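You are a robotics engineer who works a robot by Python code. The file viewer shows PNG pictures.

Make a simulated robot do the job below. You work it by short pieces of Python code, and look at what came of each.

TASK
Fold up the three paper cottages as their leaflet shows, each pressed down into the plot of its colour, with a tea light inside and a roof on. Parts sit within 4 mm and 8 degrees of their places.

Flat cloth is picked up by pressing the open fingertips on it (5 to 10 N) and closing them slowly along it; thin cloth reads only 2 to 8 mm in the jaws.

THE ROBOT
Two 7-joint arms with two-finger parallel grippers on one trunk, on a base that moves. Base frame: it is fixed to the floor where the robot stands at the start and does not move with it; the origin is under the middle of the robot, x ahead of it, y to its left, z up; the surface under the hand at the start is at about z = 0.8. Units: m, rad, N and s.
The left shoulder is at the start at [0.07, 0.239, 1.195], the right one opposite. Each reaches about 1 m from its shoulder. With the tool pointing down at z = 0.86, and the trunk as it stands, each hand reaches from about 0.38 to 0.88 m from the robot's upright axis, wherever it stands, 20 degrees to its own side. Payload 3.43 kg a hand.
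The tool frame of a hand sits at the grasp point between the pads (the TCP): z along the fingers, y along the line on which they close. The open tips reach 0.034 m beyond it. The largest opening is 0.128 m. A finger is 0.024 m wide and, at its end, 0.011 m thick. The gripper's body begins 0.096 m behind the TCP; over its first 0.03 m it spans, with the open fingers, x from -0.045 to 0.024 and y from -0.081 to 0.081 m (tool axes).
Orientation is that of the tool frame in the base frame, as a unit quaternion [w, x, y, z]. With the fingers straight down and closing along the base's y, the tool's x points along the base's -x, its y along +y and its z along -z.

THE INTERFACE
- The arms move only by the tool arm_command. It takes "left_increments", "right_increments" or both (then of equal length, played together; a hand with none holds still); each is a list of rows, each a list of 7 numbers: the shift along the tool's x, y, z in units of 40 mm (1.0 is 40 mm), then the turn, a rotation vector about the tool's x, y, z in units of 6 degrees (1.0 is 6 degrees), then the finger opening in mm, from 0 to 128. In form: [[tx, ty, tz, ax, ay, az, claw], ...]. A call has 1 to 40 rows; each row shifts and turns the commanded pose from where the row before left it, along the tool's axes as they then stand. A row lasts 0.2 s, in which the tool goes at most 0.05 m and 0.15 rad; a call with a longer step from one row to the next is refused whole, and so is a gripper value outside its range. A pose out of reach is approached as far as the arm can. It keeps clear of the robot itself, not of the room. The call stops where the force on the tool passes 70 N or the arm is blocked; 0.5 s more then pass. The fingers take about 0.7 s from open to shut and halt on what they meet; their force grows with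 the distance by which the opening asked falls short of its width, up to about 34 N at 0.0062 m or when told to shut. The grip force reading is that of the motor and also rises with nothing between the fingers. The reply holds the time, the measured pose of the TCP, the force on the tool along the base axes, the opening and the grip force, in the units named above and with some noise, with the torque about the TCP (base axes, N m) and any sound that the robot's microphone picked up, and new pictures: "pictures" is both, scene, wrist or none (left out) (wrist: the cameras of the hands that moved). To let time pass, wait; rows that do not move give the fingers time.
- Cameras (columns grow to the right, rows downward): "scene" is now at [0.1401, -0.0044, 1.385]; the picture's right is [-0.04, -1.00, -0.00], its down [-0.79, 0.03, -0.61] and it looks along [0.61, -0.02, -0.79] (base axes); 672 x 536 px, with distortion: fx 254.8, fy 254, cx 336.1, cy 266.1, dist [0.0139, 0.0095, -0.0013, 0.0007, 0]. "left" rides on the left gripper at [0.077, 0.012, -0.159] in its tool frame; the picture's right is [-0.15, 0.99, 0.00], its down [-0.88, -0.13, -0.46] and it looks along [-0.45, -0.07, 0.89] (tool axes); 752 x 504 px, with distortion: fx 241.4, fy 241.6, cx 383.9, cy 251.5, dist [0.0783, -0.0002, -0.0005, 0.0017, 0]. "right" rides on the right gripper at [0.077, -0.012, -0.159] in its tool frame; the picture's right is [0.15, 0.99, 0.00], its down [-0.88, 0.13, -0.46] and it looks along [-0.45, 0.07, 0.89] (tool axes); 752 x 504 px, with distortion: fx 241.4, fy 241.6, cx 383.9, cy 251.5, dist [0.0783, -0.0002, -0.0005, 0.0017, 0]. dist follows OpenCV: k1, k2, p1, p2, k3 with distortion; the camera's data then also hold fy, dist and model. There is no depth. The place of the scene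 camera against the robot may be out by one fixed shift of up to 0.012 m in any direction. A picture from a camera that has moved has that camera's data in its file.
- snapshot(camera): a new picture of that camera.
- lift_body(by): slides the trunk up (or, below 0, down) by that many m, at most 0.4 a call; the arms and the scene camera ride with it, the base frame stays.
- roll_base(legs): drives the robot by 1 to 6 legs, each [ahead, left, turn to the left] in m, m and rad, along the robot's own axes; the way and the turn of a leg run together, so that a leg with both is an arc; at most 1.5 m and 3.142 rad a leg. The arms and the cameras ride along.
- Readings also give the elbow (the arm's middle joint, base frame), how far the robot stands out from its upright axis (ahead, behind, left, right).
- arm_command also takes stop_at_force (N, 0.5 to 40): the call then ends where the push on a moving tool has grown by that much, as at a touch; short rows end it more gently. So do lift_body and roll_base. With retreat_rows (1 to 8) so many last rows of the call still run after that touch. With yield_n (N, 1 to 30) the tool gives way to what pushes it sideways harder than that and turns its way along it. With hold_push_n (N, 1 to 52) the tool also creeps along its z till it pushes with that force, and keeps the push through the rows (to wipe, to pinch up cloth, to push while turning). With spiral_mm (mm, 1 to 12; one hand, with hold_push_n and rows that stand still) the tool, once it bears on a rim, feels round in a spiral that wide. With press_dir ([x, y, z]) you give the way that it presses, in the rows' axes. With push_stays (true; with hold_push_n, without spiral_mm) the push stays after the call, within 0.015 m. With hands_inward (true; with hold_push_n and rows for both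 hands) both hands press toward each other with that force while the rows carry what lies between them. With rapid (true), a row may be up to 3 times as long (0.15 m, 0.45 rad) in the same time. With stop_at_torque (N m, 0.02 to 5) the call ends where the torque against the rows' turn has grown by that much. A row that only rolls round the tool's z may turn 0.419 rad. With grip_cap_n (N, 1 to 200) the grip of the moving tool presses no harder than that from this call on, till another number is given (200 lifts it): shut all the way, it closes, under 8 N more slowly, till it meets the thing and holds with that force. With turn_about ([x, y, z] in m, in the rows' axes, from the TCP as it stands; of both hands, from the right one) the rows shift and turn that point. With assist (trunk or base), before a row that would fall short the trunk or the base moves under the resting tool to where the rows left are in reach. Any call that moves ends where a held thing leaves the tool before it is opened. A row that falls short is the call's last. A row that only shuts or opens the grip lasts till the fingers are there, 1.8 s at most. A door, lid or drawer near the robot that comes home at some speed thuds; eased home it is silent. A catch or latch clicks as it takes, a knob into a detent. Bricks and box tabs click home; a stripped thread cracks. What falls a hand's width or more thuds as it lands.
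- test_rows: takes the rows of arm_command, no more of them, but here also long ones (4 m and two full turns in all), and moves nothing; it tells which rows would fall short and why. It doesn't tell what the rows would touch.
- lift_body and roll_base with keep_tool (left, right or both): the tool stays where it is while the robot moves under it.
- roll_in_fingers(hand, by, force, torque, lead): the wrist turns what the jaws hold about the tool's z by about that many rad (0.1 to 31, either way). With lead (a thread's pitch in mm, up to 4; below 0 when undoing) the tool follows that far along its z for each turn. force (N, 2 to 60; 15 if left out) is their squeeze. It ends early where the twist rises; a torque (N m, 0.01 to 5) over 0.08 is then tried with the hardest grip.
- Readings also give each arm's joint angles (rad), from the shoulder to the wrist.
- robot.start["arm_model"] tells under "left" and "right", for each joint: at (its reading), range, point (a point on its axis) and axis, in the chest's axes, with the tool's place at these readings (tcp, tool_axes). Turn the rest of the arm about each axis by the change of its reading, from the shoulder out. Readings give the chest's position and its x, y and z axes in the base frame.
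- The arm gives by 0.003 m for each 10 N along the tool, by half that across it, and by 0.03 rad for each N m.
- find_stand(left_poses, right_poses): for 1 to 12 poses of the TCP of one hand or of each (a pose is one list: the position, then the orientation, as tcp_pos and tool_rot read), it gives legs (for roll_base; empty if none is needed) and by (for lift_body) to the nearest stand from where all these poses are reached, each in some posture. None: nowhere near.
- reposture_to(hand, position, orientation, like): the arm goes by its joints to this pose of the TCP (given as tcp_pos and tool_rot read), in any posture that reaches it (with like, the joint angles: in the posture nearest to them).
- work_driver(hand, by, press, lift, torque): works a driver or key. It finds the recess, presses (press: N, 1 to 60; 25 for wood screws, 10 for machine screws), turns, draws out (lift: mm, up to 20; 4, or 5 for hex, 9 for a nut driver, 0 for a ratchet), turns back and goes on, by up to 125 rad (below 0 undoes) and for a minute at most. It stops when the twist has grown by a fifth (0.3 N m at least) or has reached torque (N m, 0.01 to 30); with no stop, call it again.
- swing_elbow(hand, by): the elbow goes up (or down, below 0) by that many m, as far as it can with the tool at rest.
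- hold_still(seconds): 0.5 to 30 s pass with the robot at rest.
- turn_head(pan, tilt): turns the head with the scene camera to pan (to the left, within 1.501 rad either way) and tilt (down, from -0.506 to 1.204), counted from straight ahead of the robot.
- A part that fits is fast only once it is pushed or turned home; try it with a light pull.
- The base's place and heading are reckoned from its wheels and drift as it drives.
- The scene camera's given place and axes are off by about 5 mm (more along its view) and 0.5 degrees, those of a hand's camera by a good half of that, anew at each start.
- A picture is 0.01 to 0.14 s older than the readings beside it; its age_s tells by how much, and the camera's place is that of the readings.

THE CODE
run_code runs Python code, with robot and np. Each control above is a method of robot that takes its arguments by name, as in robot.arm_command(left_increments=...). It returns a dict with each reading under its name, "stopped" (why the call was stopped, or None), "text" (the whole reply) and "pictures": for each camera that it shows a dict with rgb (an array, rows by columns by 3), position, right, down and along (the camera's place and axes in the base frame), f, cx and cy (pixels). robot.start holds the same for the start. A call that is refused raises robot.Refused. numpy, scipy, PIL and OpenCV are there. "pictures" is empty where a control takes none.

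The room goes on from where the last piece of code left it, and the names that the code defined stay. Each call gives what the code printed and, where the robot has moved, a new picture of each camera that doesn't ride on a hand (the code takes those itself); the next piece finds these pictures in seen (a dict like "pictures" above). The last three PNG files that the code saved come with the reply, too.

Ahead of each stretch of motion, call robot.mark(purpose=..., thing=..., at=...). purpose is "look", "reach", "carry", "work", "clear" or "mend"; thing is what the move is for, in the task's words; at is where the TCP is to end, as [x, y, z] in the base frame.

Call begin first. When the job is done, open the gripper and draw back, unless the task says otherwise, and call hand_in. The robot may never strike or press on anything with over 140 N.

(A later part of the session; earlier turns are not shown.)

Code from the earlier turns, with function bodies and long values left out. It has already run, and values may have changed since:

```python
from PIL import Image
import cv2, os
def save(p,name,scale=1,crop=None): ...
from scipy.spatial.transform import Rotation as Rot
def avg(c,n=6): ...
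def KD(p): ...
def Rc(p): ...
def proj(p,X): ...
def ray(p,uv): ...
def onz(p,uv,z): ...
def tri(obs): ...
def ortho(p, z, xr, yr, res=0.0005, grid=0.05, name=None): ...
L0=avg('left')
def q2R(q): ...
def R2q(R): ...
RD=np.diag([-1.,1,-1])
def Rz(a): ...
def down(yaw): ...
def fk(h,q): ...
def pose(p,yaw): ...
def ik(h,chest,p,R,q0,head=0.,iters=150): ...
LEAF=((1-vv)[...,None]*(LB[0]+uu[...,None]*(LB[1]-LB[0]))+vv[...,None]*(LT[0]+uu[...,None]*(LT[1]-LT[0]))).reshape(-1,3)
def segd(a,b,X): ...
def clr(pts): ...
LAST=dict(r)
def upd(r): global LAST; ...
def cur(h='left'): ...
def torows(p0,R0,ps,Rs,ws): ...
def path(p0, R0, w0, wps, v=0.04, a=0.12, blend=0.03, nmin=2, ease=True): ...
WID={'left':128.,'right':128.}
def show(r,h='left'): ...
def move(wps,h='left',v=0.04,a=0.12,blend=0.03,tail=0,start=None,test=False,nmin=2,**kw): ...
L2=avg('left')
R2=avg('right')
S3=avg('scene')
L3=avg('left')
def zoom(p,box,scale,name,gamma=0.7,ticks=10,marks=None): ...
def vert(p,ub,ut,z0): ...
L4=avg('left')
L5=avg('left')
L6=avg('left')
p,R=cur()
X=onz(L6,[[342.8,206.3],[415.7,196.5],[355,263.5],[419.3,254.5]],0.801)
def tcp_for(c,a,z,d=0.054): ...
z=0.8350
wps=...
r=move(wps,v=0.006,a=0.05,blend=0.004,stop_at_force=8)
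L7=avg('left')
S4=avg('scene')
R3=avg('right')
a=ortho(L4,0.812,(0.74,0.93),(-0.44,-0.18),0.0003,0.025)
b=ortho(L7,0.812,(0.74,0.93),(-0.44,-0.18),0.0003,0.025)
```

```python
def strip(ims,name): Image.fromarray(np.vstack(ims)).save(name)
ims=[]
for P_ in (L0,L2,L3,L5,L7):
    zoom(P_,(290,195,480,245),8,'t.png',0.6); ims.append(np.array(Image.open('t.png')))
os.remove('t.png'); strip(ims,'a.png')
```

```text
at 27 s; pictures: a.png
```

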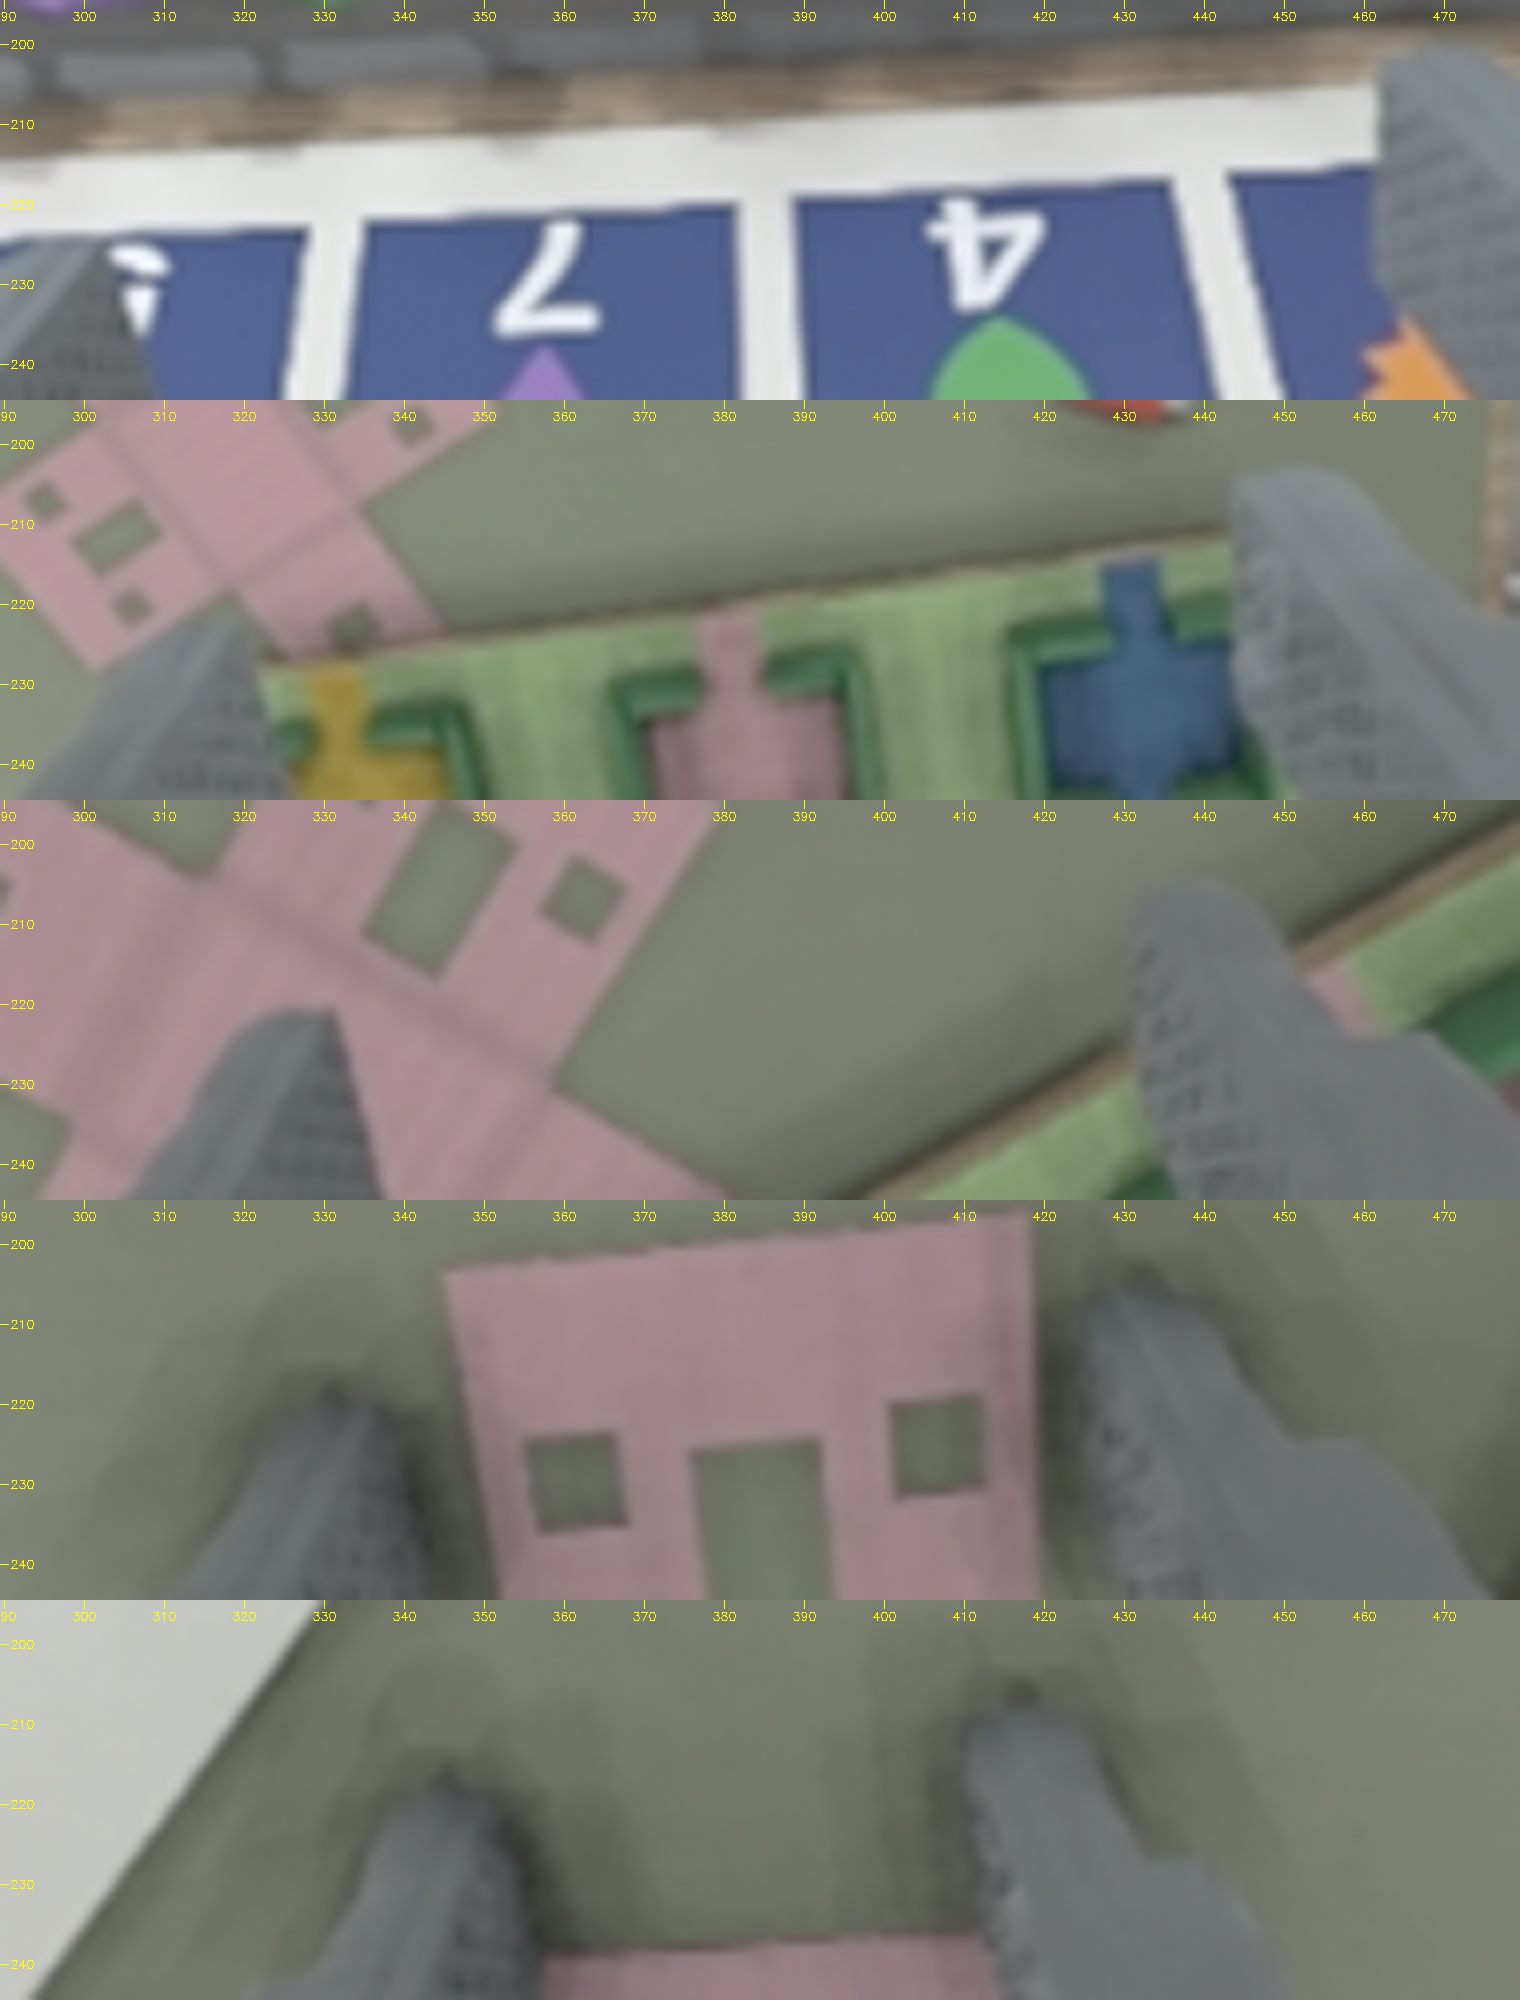

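```python
from scipy.optimize import least_squares
MNT=np.array([[-0.1482,0.989,0.0005],[-0.8796,-0.1316,-0.4572],[-0.4521,-0.0681,0.8894]])
# nominal mount (rows: camera axes in tool axes)
def mk(al,ri):
    al=np.array(al,float); al/=np.linalg.norm(al); ri=np.array(ri,float); ri-=al*(ri@al); ri/=np.linalg.norm(ri); return np.array([ri,np.cross(al,ri),al])
est=[]
p0=np.array(robot.start['left_tcp_pos']);R0_=q2R(robot.start['left_tool_rot'])
print(R0_.T@(L0['position']-p0),Rc(L0)@R0_)
MNT=mk([-0.4505,-0.068,0.89],[-0.148,0.989,0.0]); CT=np.array([0.077,0.012,-0.159])
def toolpose(P_):
    Rt=Rc(P_).T@MNT; return P_['position']-Rt@CT,Rt
def fix(P_,d,dv=None):
    q=dict(P_); R=Rc(P_); pos=P_['position']+R.T@d[:3]; R=Rot.from_rotvec(d[3:6]).as_matrix()@R
    if dv is not None:
        pt,_=toolpose(P_); Q=Rot.from_rotvec(dv[3:]).as_matrix(); pos=pt+Q@(pos-pt)+dv[:3]; R=R@Q.T
    q['position']=pos; q['right'],q['down'],q['along']=R; return q
def netpts(g):
    a,b,hw,hg,ht,bg=g  # half floor length, half width, wall reach, gable shoulder, tip, gable half-width
    return {'tipN':(-ht,0),'shNL':(-hg,bg),'shNR':(-hg,-bg),'wLN':(-a,hw),'wLF':(a,hw),'cLN':(-a,bg),'cLF':(a,bg),'cRN':(-a,-bg),'cRF':(a,-bg),'wRN':(-a,-hw),'wRF':(a,-hw)}
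OBS=[(L2,{'tipN':[286.6,161.5],'shNL':[301.7,164.5],'shNR':[285.3,176],'wLN':[336.5,173.2],'wLF':[351.9,196.2],'cLN':[318,186],'cLF':[334.5,207.5],'cRN':[301.5,197],'cRF':[318.2,218],'wRN':[284.7,208.8],'wRF':[301.5,228.6]}),
(L3,{'tipN':[246.3,186.6],'shNL':[271.3,179.6],'shNR':[257.5,212.6],'wLN':[336,166.2],'wLF':[379.8,195.2],'cLN':[315.5,204.5],'cLF':[358.6,230],'cRN':[298.5,235],'cRF':[340.5,257.3]}),
(L4,{'wLN':[347.6,200.6],'wLF':[415.7,190.2],'cLN':[359.2,254.8],'cLF':[420.2,246],'cRN':[368.6,293.6],'cRF':[424.3,286.6]}),
(L5,{'wLN':[344.7,203.3],'wLF':[418.2,195.8],'cLN':[354.3,261],'cLF':[419.6,254.6]})]
TIPS=[(0.1277,[302,224.5],[461.7,202.3]),(0.0999,[319,222],[443.5,204.5]),(0.08,[331.3,220.6],[431,206.5]),(0.07,[337.3,219.8],[425,207]),(0.0466,[351.5,218.3],[410.5,209.5])]
CAMT=dict(L0); CAMT['position']=CT; CAMT['right'],CAMT['down'],CAMT['along']=MNT
def res(x):
    d=x[:6]; c=x[6:9]; g=x[9:15]; tp=x[15:18]; out=[d[:3]/[0.003,0.003,0.005],d[3:]/0.006,(tp-[0.012,0,0.034])/[0.0007,0.001,0.001],[(g[1]-g[5])/0.01]]
    N=netpts(g); Q=Rz(c[2])[:2,:2]
    for i,(P_,o) in enumerate(OBS):
        dv=x[18+6*i:24+6*i]; q=fix(P_,d,dv); out.append(dv/[0.001,0.001,0.0007,0.003,0.003,0.003])
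        X=np.array([[*(Q@N[k]+c[:2]),0.801] for k in o]); out.append(((proj(q,X)-np.array(list(o.values())))/0.5).ravel())
    q=fix(CAMT,d)
    for w,a,b in TIPS:
        out.append(((proj(q,np.array([[tp[0],-w/2-tp[1],tp[2]],[tp[0],w/2+tp[1],tp[2]]]))-[a,b])/0.5).ravel())
    return np.concatenate(out)
x0=np.r_[np.zeros(6),0.70,-0.455,18,0.029,0.023,0.076,0.083,0.104,0.023,0.012,0,0.034,np.zeros(24)]
s=least_squares(res,x0,x_scale=np.r_[[1e-3]*8,1,[1e-3]*33]); x=s.x
print('cost',s.cost,len(s.fun)); print('d',x[:6]); print('net',x[6:9],x[9:15]); print('tip',x[15:18]); print(x[18:].reshape(4,6))
DCAM=x[:6].copy()
print(ortho(fix(L7,DCAM),0.801,(0.58,0.80),(-0.56,-0.34),0.0002,0.02,'b.png').shape)
```

```text
[ 0.076   0.0113 -0.16  ] [[-0.1459  0.9893  0.0016]
 [-0.8811 -0.1292 -0.455 ]
 [-0.4499 -0.0678  0.8905]]
cost 14.77431356353919 114
d [-0.0002  0.0009  0.0049  0.0044 -0.0049  0.0023]
net [ 0.7068 -0.4557 18.6409] [0.0292 0.0234 0.0758 0.0825 0.1029 0.0234]
tip [0.0119 0.0009 0.0334]
[[ 0.0002 -0.0002 -0.0001 -0.0005 -0.0006  0.    ]
 [ 0.0006  0.0002  0.      0.0001 -0.0008 -0.0004]
 [-0.0011 -0.0003  0.0003 -0.0002  0.0005  0.0001]
 [ 0.0003  0.0003 -0.      0.0004 -0.0003  0.0006]]
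(1101, 1100, 3)
at 27 s; pictures: b.png
```

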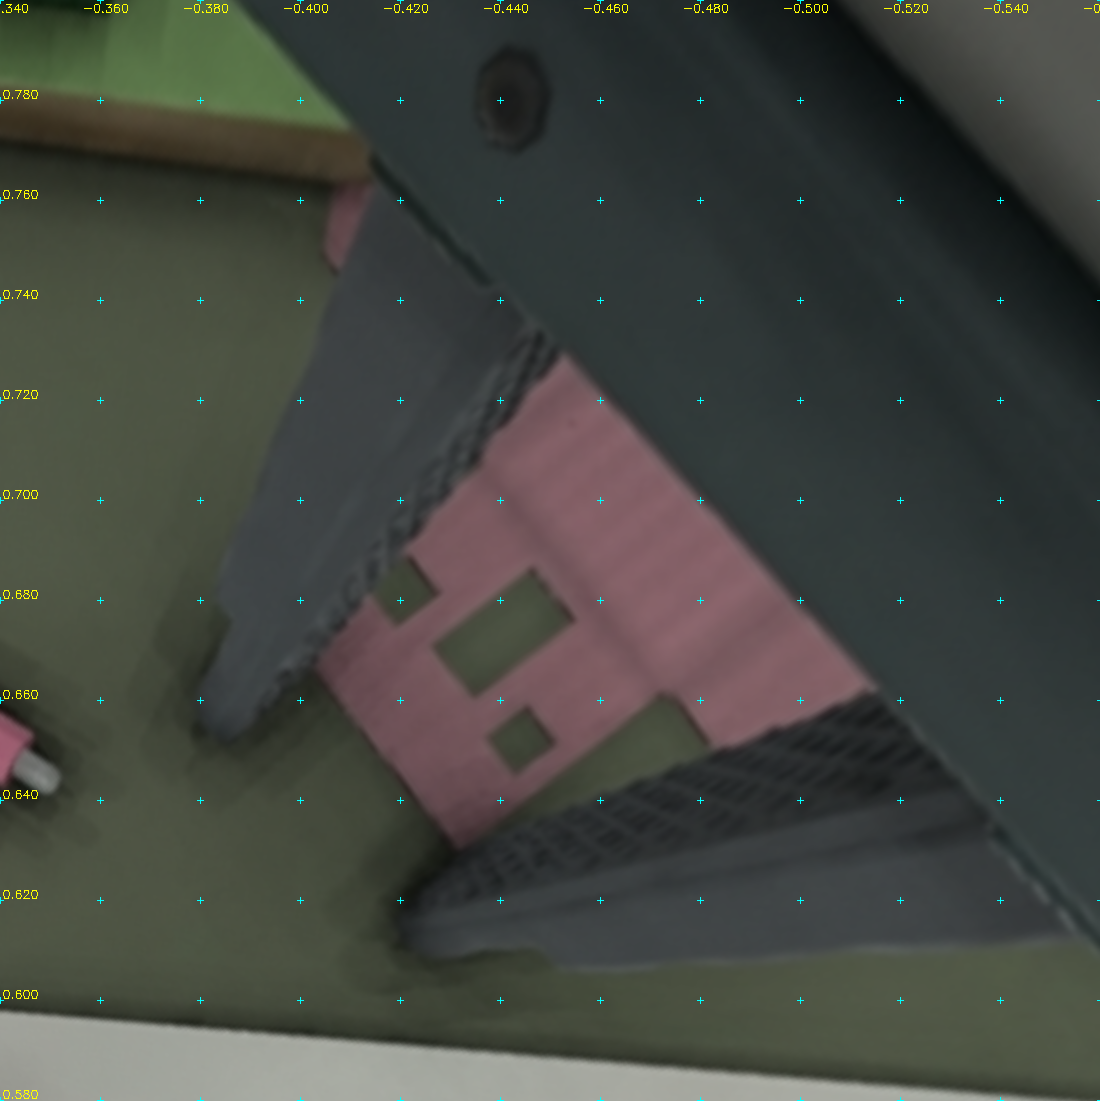

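```python
def look(n=6):
    P_=avg('left',n); p,R=toolpose(P_); LAST['left_tcp_pos']=list(p); LAST['left_tool_rot']=R2q(R)
    return fix(P_,DCAM)
def rows(rs,h='left',**kw):
    r=upd(robot.arm_command(**{h+'_increments':[[float(v) for v in x] for x in rs]},**kw)); WID[h]=rs[-1][6]; show(r,h); return r
look(); print(cur())
robot.mark(purpose="mend",thing="pink paper cottage",at=[0.6716,-0.4384,0.834])
Rg=down(-52.5); p,R=cur()
r=move([([p[0]+0.004,p[1]-0.004,0.843],down(-48),70),([0.6716,-0.4384,0.843],Rg,70),([0.6716,-0.4384,0.839],Rg,70)],v=0.015,blend=0.005)
L8=look(); print(cur()[0])
zoom(L8,(300,160,470,290),8,'a.png',0.7)
```

```text
(array([ 0.6413, -0.4102,  0.835 ]), array([[-0.6839,  0.7296, -0.0026],
       [ 0.7296,  0.6839,  0.0024],
       [ 0.0035, -0.0003, -1.    ]]))
t 28.5 stopped None p [ 0.6706 -0.4369  0.8385] yaw -52.62 zax [-0.004  0.002 -1.   ] F [0.7, 0.0, -0.3] T [0.0, 0.03, -0.02] w 0.0696 gf 0.0
   > left joints allow a turn about the tool's z of: [0.349, -5.585]
[ 0.6715 -0.4379  0.8381]
at 28 s; pictures: scene, a.png
```

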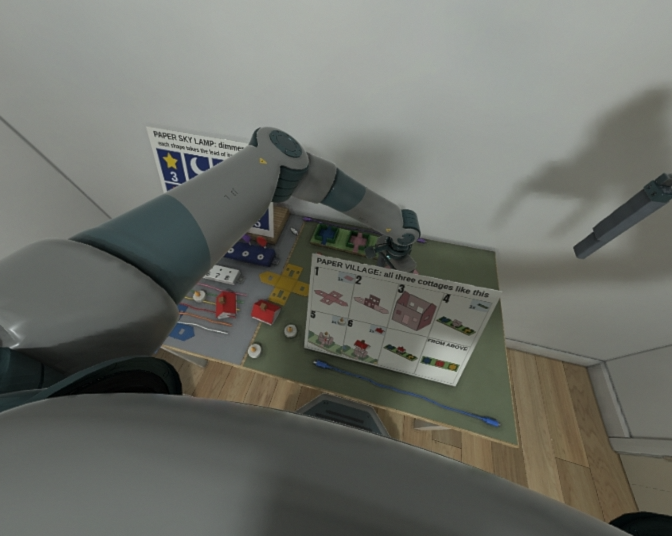

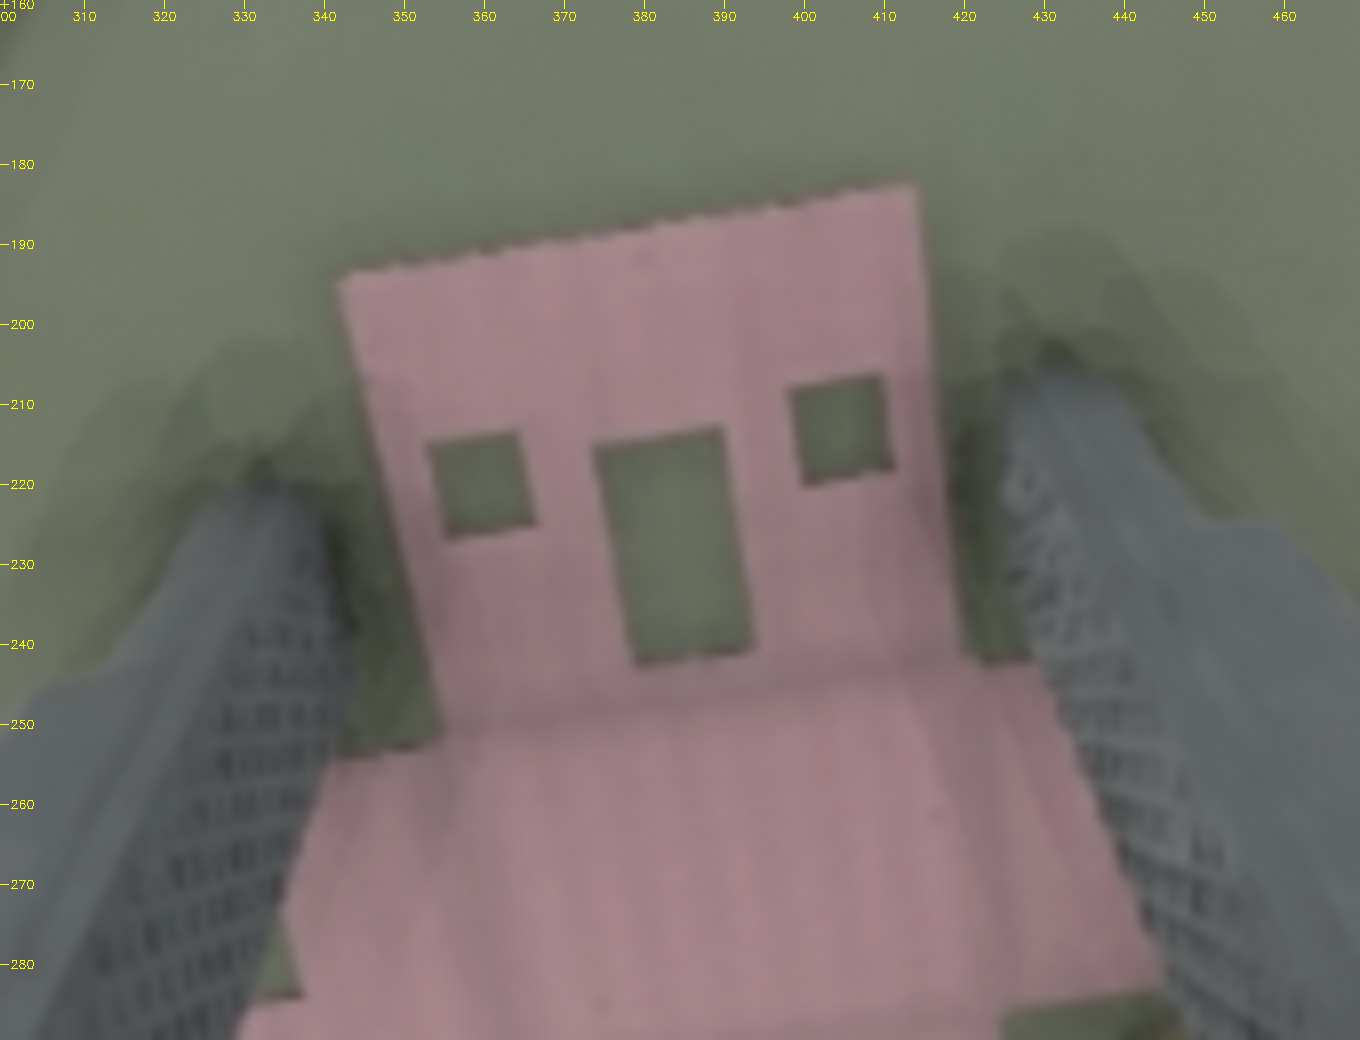

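```python
p,R=cur()
dz=(p[2]-0.8330)/0.04
r=rows([[0,0,dz*0.6,0,0,0,67],[0,0,dz*0.4,0,0,0,64],[0,0,0,0,0,0,64]])
r=rows([[0,0,0,0,0,0,45],[0,0,0,0,0,0,45]],grip_cap_n=12)
look(3); p,R=cur()
r=move([(p+[-0.002,0,0.001],R,45),(p+[-0.016,0.003,0.001],R,45)],v=0.004,blend=0.002,tail=2)
L9=look(); save(L9,'l.png',2); ortho(L9,0.801,(0.56,0.90),(-0.60,-0.24),0.0003,0.025,'b.png');
```

```text
t 29.1 stopped None p [ 0.6711 -0.4372  0.8334] yaw -52.62 zax [-0.002  0.001 -1.   ] F [-0.8, -0.3, 2.4] T [0.03, -0.02, 0.02] w 0.0636 gf 0.1
   > left joints allow a turn about the tool's z of: [0.349, -5.76]
t 30.3 stopped None p [ 0.6711 -0.4375  0.8334] yaw -52.72 zax [-0.002  0.001 -1.   ] F [-0.5, 0.4, 3.0] T [-0.01, 0.0, 0.02] w 0.0569 gf 9.9
   > left joints allow a turn about the tool's z of: [0.349, -5.76]
t 32.2 stopped None p [ 0.6561 -0.4332  0.8334] yaw -52.57 zax [-0.001  0.003 -1.   ] F [0.2, -0.1, -0.8] T [0.0, -0.02, 0.02] w 0.0569 gf 10.0
   > left joints allow a turn about the tool's z of: [0.349, -6.109]
at 32 s; pictures: scene, l.png, b.png
```

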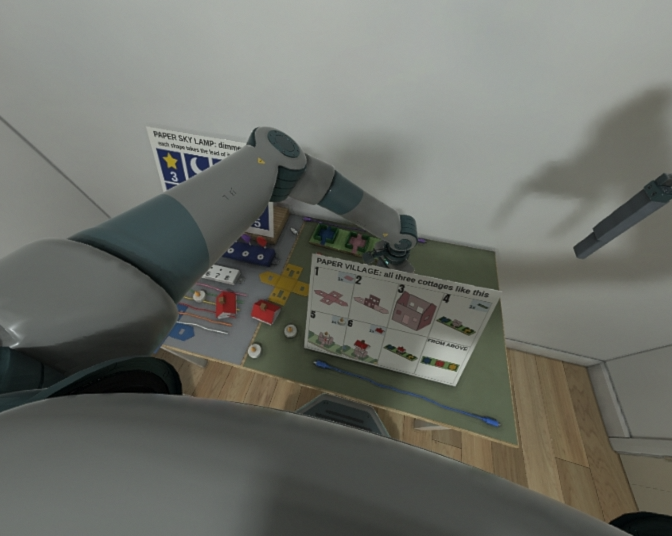

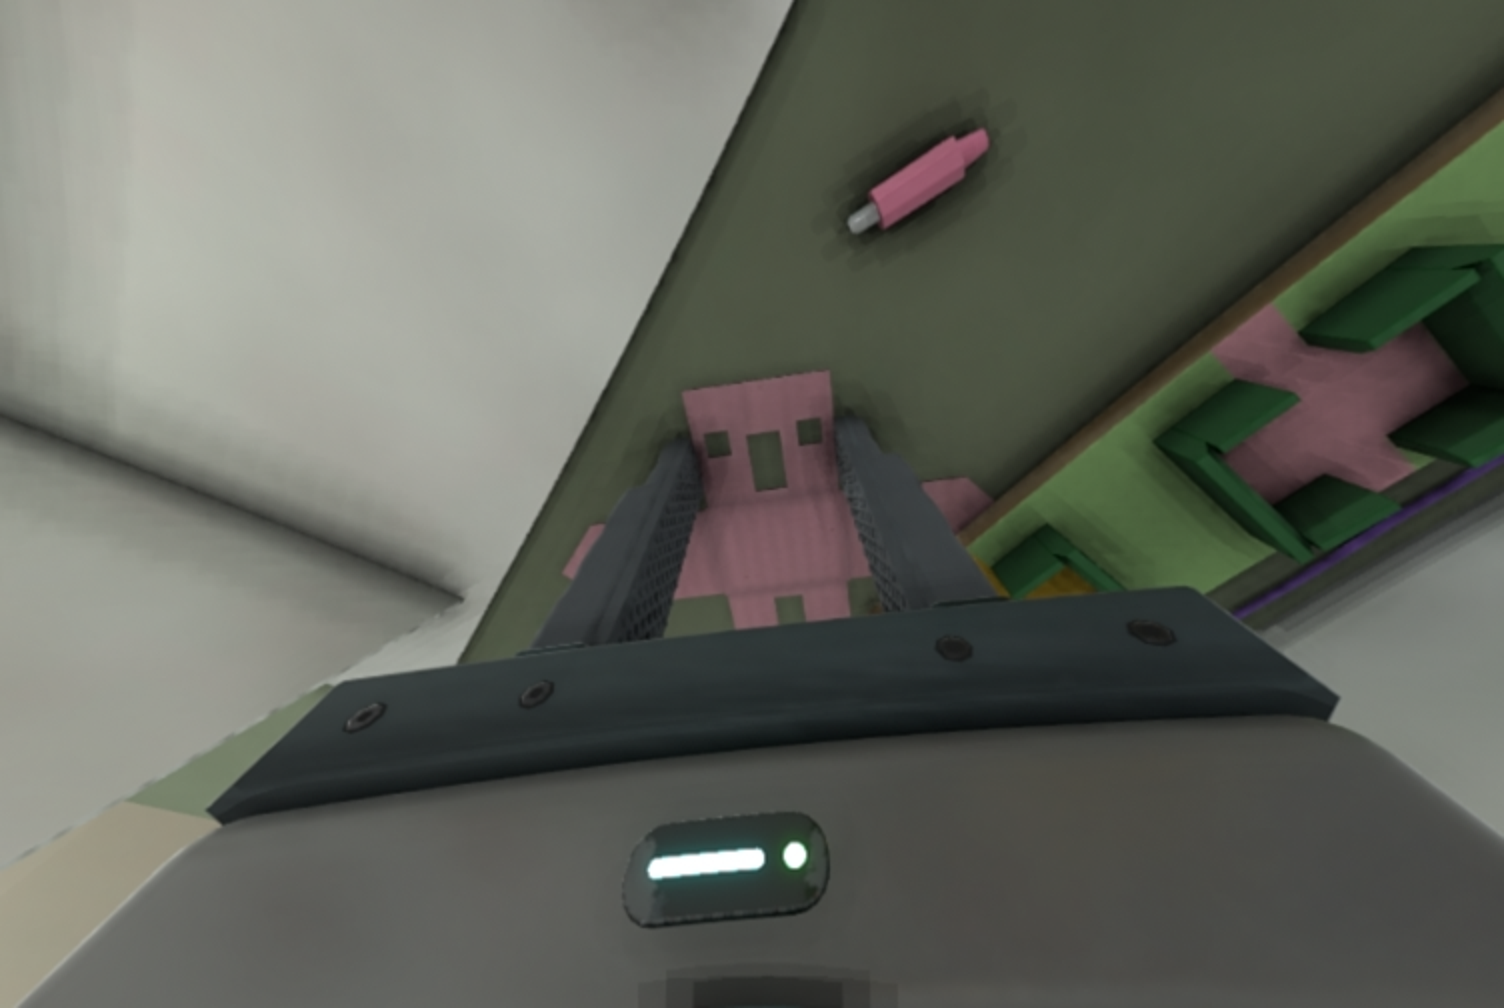

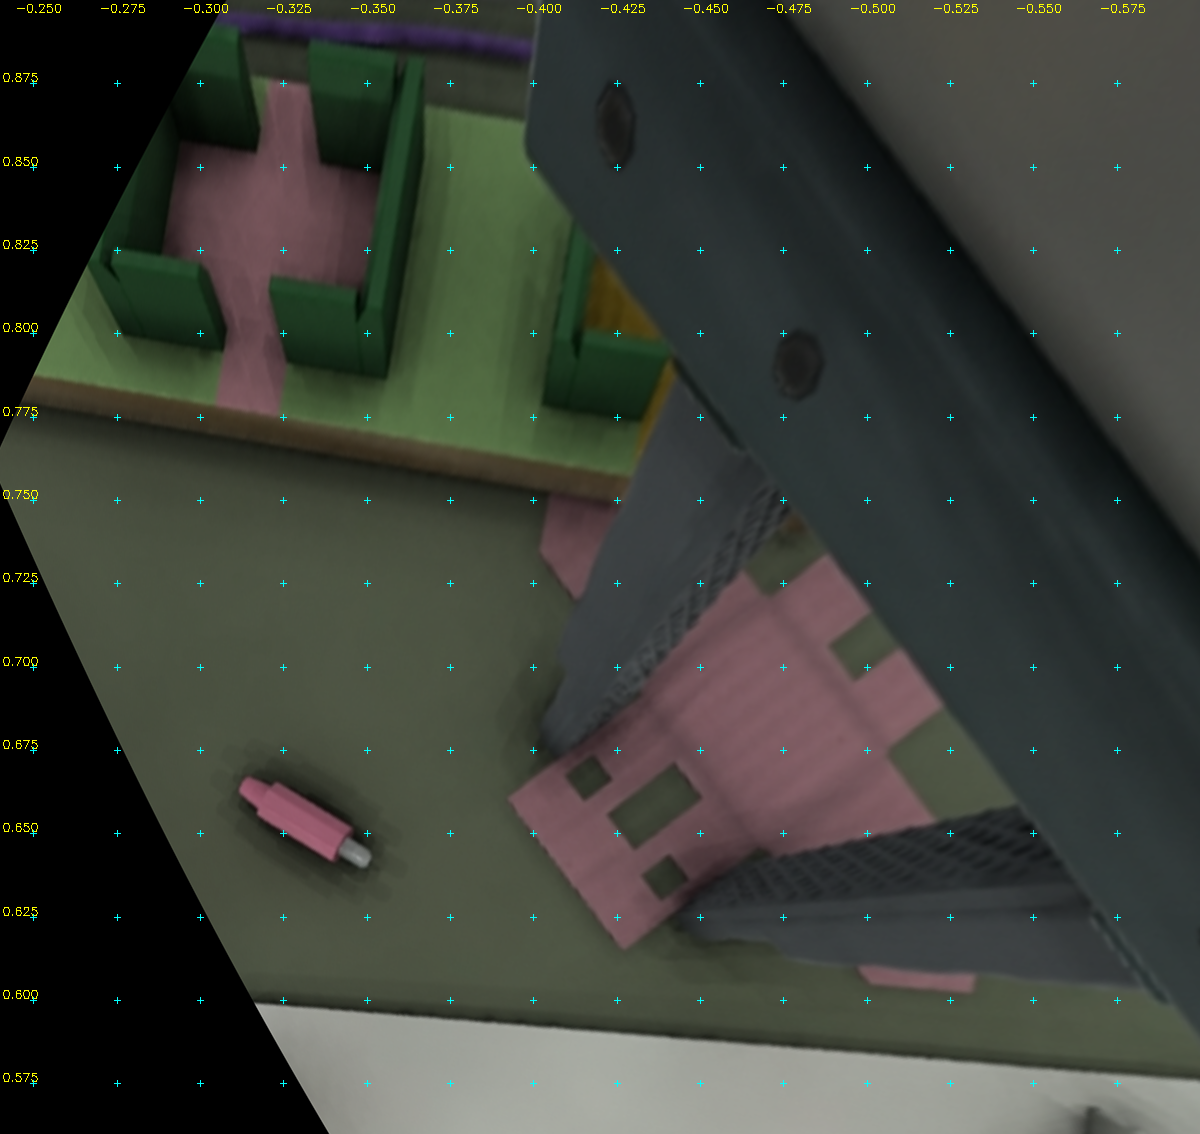

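```python
F3=fix(L3,DCAM);F4=fix(L4,DCAM)
zs=0.812
print('strip corners',onz(F3,[[619.5,121.7],[336.8,283.5]],zs), vert(F3,[607,123],[619.5,121.7],0.800))
print('blue hedge',onz(F3,[[526.3,190],[544,234],[609,145]],zs)); print('yellow hedge',onz(F3,[[397.5,261.3],[350,287.5]],zs),'pink',onz(F3,[[428,243.7],[484.7,212.3]],zs))
zoom(F4,(500,55,752,300),6,'a.png',0.55)
zoom(L9,(470,110,752,310),5,'b.png',0.55)
```

```text
strip corners [[ 0.7962 -0.1563  0.812 ]
 [ 0.765  -0.4946  0.812 ]] (array([ 0.796 , -0.1576,  0.8   ]), array([ 0.7955, -0.1572,  0.8133]))
blue hedge [[ 0.8039 -0.2447  0.812 ]
 [ 0.8663 -0.2502  0.812 ]
 [ 0.8113 -0.1684  0.812 ]]
yellow hedge [[ 0.7886 -0.409   0.812 ]
 [ 0.7811 -0.485   0.812 ]] pink [[ 0.792  -0.364   0.812 ]
 [ 0.7989 -0.2908  0.812 ]]
at 32 s; pictures: a.png, b.png
```

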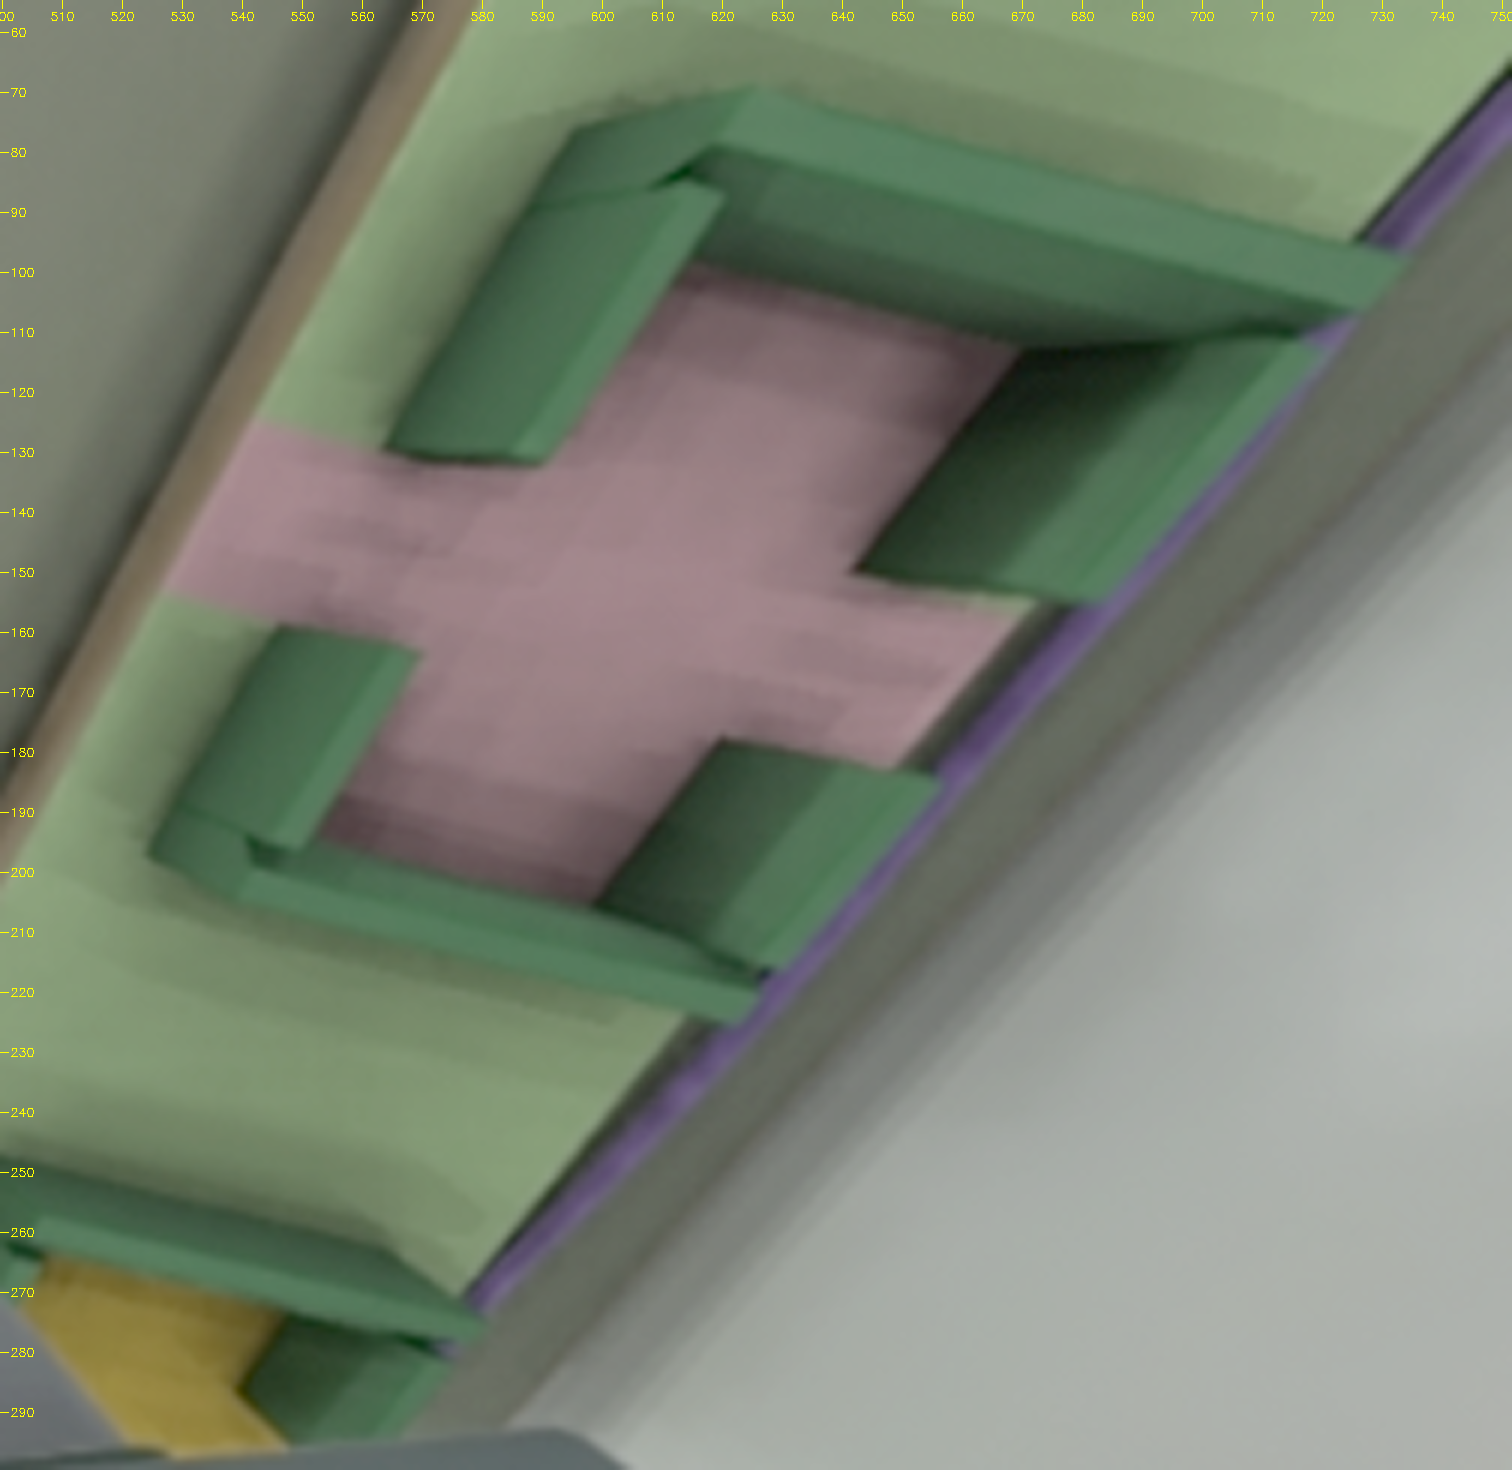

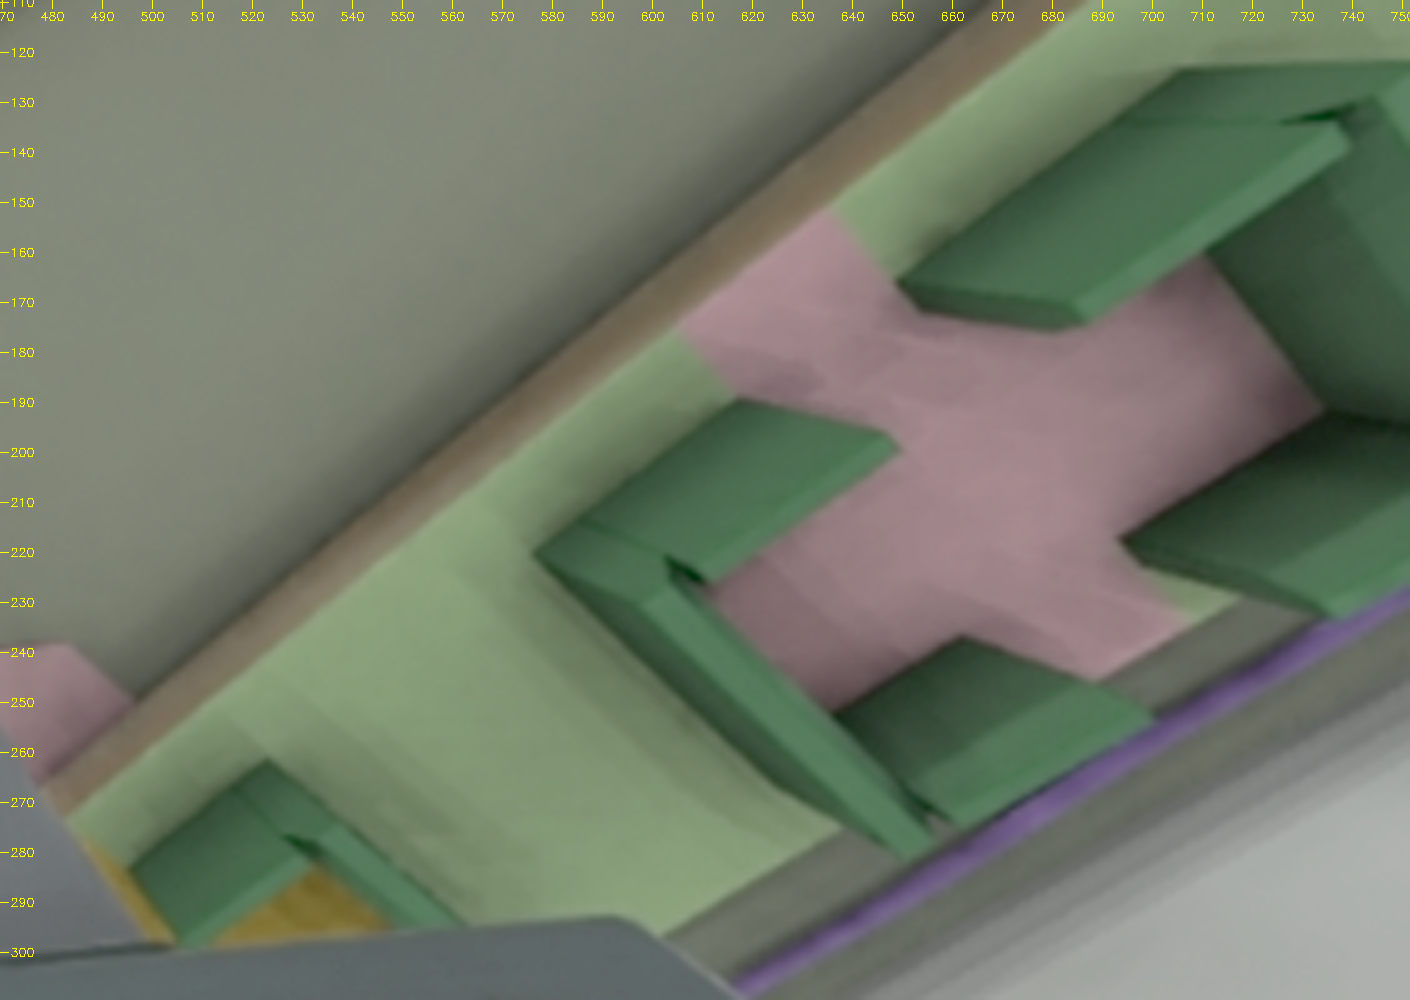

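```python
def spt(s,G):
    return np.array(eval(s,{},G),float)
SO=[(F4,0,{'-ox,oy,0':(595,76.5),'-ox,oy,H':(625.5,69),'ox,oy,H':(735,97.5),'-ox,-oy,0':(524,197),'-ox,-oy,H':(539,204),'ox,-oy,H':(622.5,225.5),'-ox,g,0':(563.3,129.7),'-ox,-g,0':(546,158.7),'ix,g,0':(641,150),'ix,-g,0':(620,177.5),'ix,iy,0':(669.5,112.5),'-SX,g,0':(541.5,124.7),'-SX,-g,0':(526.7,153.3),'SX,g,0':(669,157.5)}),
(L9,1,{'-ox,oy,0':(705.5,123.7),'-ox,g,0':(648,165.5),'-ox,-g,0':(617.5,189),'-ox,-oy,0':(576,220),'-ox,-oy,H':(597,231.5),'ox,-oy,H':(650.5,282),'ix,g,0':(693,217),'ix,-g,0':(662,236.3),'ix,iy,0':(735,191.3),'-SX,g,0':(635.3,150.8),'-SX,-g,0':(605,175.5),'-ox,-P+oy,0':(522.7,261.3),'-ox,-P+g,0':(495,283)}),
(F3,0,{'-ox,P-oy,0':(526.3,190),'ox,P-oy,0':(544,234),'-ox,P+oy,0':(609,145),'-ox,P-oy,H':(536,194.3),'ox,P-oy,H':(553.5,241.5),'-ox,P+oy,H':(626.5,146),'-SX,P+g,0':(570,150),'-SX,P-g,0':(550.5,161),'ix,P+g,0':(588,208),'ix,P-g,0':(570,218.3),'ix,P+iy,0':(610,197),'-ox,-P+oy,0':(397.5,261.3),'-ox,-P-oy,0':(350,287.5),'-SX,-P+g,0':(372.5,263),'-SX,-P-g,0':(362,270),'-SX,SY,0':(619.5,121.7),'-SX,-SY,0':(336.8,283.5)})]
names=['ox','oy','ix','iy','g','H','SX','SY','P','zs']
def res(x):
    G=dict(zip(names,x[:10])); out=[[(G['zs']-0.8128)/0.001]]
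    for i,(P_,k,o) in enumerate(SO):
        c=x[10+3*k:13+3*k]; X=np.array([Rz(c[2])@spt(s,G)+[c[0],c[1],G['zs']] for s in o])
        dv=x[16+3*i:19+3*i]; out.append(dv/0.001)
        out.append(((proj(P_,X+dv)-np.array(list(o.values())))/0.6).ravel())
    return np.concatenate(out)
x0=np.r_[0.031,0.038,0.024,0.031,0.009,0.02,0.046,0.17,0.12,0.812,0.826,-0.33,-5,0.815,-0.325,-10,np.zeros(9)]
s=least_squares(res,x0,x_scale=np.r_[[1e-3]*12,1,1e-3,1e-3,1,[1e-3]*9],loss='soft_l1'); print(s.cost,len(s.fun))
G={k:float(v) for k,v in zip(names,s.x[:10])}; print({k:round(v,4) for k,v in G.items()}); print(s.x[10:16],s.x[16:])
ST=s.x[13:16].copy()
def sw(X,Y,Z=0,st=None):
    st=ST if st is None else st
    return Rz(st[2])@np.array([X,Y,Z])+[st[0],st[1],G['zs']]
print('yellow centre',sw(0,-G['P']),'right end',sw(-G['SX'],-G['SY']),sw(G['SX'],-G['SY']))
print(LAST['right_tcp_pos'],LAST['right_joint angles'],LAST['right_elbow'],LAST['left_elbow'])
```

```text
19.255473775352456 98
{'ox': 0.0315, 'oy': 0.0378, 'ix': 0.0254, 'iy': 0.0309, 'g': 0.0091, 'H': 0.0202, 'SX': 0.0466, 'SY': 0.1694, 'P': 0.1199, 'zs': 0.8127}
[ 0.8275 -0.3294 -5.182   0.814  -0.3247 -9.4012] [ 0.0006  0.0004  0.0003 -0.     -0.     -0.0007 -0.0006 -0.0004  0.0002]
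yellow centre [ 0.7945 -0.443   0.8127] right end [ 0.7404 -0.4842  0.8127] [ 0.8323 -0.4995  0.8127]
[0.5292, -0.761, 1.2388] [1.314, 1.105, -0.887, 2.131, -1.424, 2.014, -2.122] [0.3192, -0.9798, 1.3303] [0.5981, -0.1608, 1.266]
at 32 s; pictures: none, as the robot has not moved
```

```python
from scipy.spatial import cKDTree
def box(x,y,z,s=0.008):
    g=np.meshgrid(*[np.linspace(a,b,max(2,int(abs(b-a)/s)+1)) for a,b in (x,y,z)]); return np.stack([v.ravel() for v in g],1)
def handcloud(p,R,w=0.0,h='left'):
    sy=0.012 if h=='left' else -0.012
    c=[box((-0.012,0.012),(w/2,w/2+0.012),(-0.01,0.034)),box((-0.012,0.012),(-w/2-0.012,-w/2),(-0.01,0.034)),box((-0.014,0.014),(w/2,w/2+0.02),(-0.096,-0.01)),box((-0.014,0.014),(-w/2-0.02,-w/2),(-0.096,-0.01)),
       box((-0.045,0.03),(-0.085,0.085),(-0.16,-0.096)),box((0.04,0.10),(sy-0.025,sy+0.025),(-0.205,-0.15)),box((-0.048,0.048),(-0.048,0.048),(-0.29,-0.16))]
    return np.vstack(c)@R.T+p
def Rx(a): return Rot.from_euler('x',a,degrees=True).as_matrix()
def Ry(a): return Rot.from_euler('y',a,degrees=True).as_matrix()
pl,Rl=cur(); CL=cKDTree(handcloud(pl,Rl,0.057)); TL=cKDTree(LEAF)
Rr=Rz(ST[2])@Rx(28)@RD
tip=sw(0.004,-G['P']-0.006,0.0105); pr=tip-0.034*Rr[:,2]; print(pr)
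chest=np.array(LAST['chest position']); hd=LAST['robot x, y, heading'][2]
pr0,Rr0=cur('right')
wr=[(np.array([0.72,-0.66,1.10]),Rz(-7)@Rx(15)@RD,0),(pr-0.07*Rr[:,2]+[0,0,0.01],Rr,0),(pr-0.025*Rr[:,2]+[0,0,0.01],Rr,0)]
ps,Rs,ws=path(pr0,Rr0,128,wr+[(pr,Rr,0)]); q=LAST['right_joint angles']
for p,R,w in zip(ps,Rs,ws):
    C=handcloud(p,R,w/1000,'right'); q,e,pts=ik('right',chest,p,R,q,hd)
    print(p,round(CL.query(C)[0].min(),3),round(TL.query(C)[0].min(),3),round(C[:,0].max(),3),round(e,3),pts[3].round(2),round(clr(pts),3))
move(wr+[(pr,Rr,0),(pr+[0.027,-0.004,0],Rr,0)],h='right',test=True)
```

```text
[ 0.7948 -0.4653  0.8532]
[ 0.5379 -0.7564  1.2325] 0.218 0.138 0.591 0.0 [ 0.32 -0.98  1.33] 0.407
[ 0.5582 -0.7457  1.2177] 0.201 0.126 0.611 0.0 [ 0.34 -0.97  1.32] 0.391
[ 0.5871 -0.7303  1.1967] 0.181 0.116 0.64 0.0 [ 0.35 -0.96  1.31] 0.369
[ 0.6161 -0.715   1.1756] 0.166 0.115 0.669 0.0 [ 0.37 -0.95  1.29] 0.347
[ 0.6451 -0.6997  1.1545] 0.155 0.124 0.697 0.0 [ 0.39 -0.93  1.28] 0.327
[ 0.674  -0.6843  1.1335] 0.149 0.141 0.726 0.0 [ 0.4  -0.92  1.27] 0.307
[ 0.7027 -0.6688  1.1123] 0.148 0.163 0.754 0.0 [ 0.42 -0.9   1.26] 0.288
[ 0.7236 -0.649   1.0884] 0.131 0.181 0.775 0.0 [ 0.43 -0.88  1.24] 0.265
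[ 0.7354 -0.6241  1.0613] 0.108 0.165 0.787 0.0 [ 0.44 -0.87  1.22] 0.239
[ 0.7463 -0.5986  1.0338] 0.087 0.144 0.797 0.0 [ 0.45 -0.85  1.21] 0.212
[ 0.7571 -0.5732  1.0064] 0.072 0.132 0.808 0.0 [ 0.45 -0.83  1.19] 0.186
[ 0.768  -0.5478  0.979 ] 0.061 0.128 0.818 0.0 [ 0.46 -0.81  1.18] 0.16
[ 0.7789 -0.5223  0.9515] 0.051 0.131 0.829 0.0 [ 0.46 -0.78  1.16] 0.133
[ 0.788  -0.4985  0.9226] 0.044 0.136 0.837 0.0 [ 0.47 -0.76  1.15] 0.108
[ 0.7924 -0.4798  0.8892] 0.038 0.139 0.842 0.0 [ 0.47 -0.74  1.14] 0.082
[ 0.7942 -0.4692  0.8641] 0.024 0.144 0.843 0.0 [ 0.47 -0.72  1.13] 0.064
[ 0.7948 -0.4653  0.8532] 0.022 0.146 0.844 0.0 [ 0.47 -0.71  1.12] 0.057
18 every row is in reach
at 32 s; pictures: scene
```

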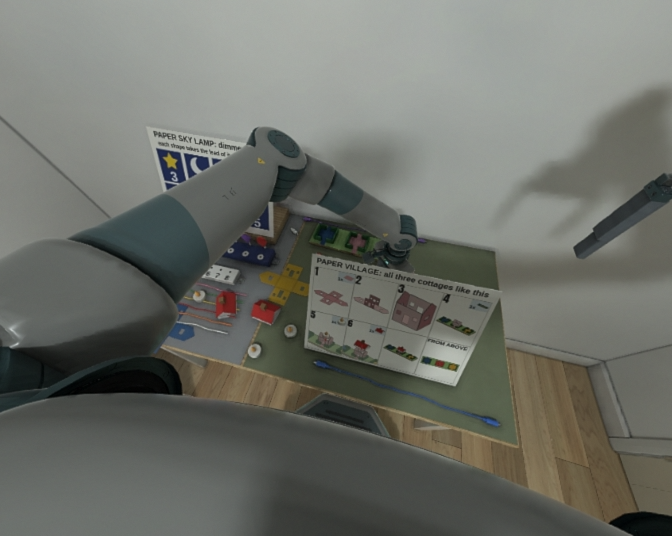

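```python
Rr=Rz(ST[2])@Rx(33)@RD
pr=tip+[0,0,0.001]-0.034*Rr[:,2]
robot.mark(purpose="reach",thing="strip of plots",at=[float(v) for v in pr])
r=move([(np.array([0.73,-0.67,1.10]),Rz(-7)@Rx(18)@RD,0),(pr-0.075*Rr[:,2]+[0,0,0.012],Rr,0)],h='right')
print(r['right_elbow'],r['right_joint angles'])
def armpts(h,r=None):
    r=LAST if r is None else r
    _,_,pts,_=fk(h,r[h+'_joint angles']); return pts@np.array(r['chest axes'])+r['chest position']
print(armpts('right'),clr(armpts('right')))
q,e,pts=ik('right',np.array(r['chest position']),pr,Rr,r['right_joint angles'],hd); print(pts[3],clr(pts))
R4=avg('right'); save(R4,'r.png',2)
```

```text
t 36.5 stopped None p [ 0.787  -0.5076  0.9312] yaw -9.27 zax [ 0.092  0.539 -0.837] F [1.0, -0.8, 0.5] T [0.02, 0.02, 0.01] w 0.0 gf 26.5
   > right joints allow a turn about the tool's z of: [5.585, -0.349]
[0.4594, -0.7888, 1.1614] [1.004, 0.471, -1.15, 1.23, -1.634, 1.148, -2.513]
[[ 0.1462 -0.5169  1.3654]
 [ 0.1394 -0.5928  1.3655]
 [ 0.2302 -0.6595  1.3039]
 [ 0.4633 -0.7906  1.1643]
 [ 0.5685 -0.7566  1.1433]
 [ 0.7606 -0.6327  1.133 ]
 [ 0.766  -0.6031  1.087 ]] 0.130567205944565
[ 0.4736 -0.7281  1.1324] 0.06942345418702271
at 36 s; pictures: scene, r.png
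```

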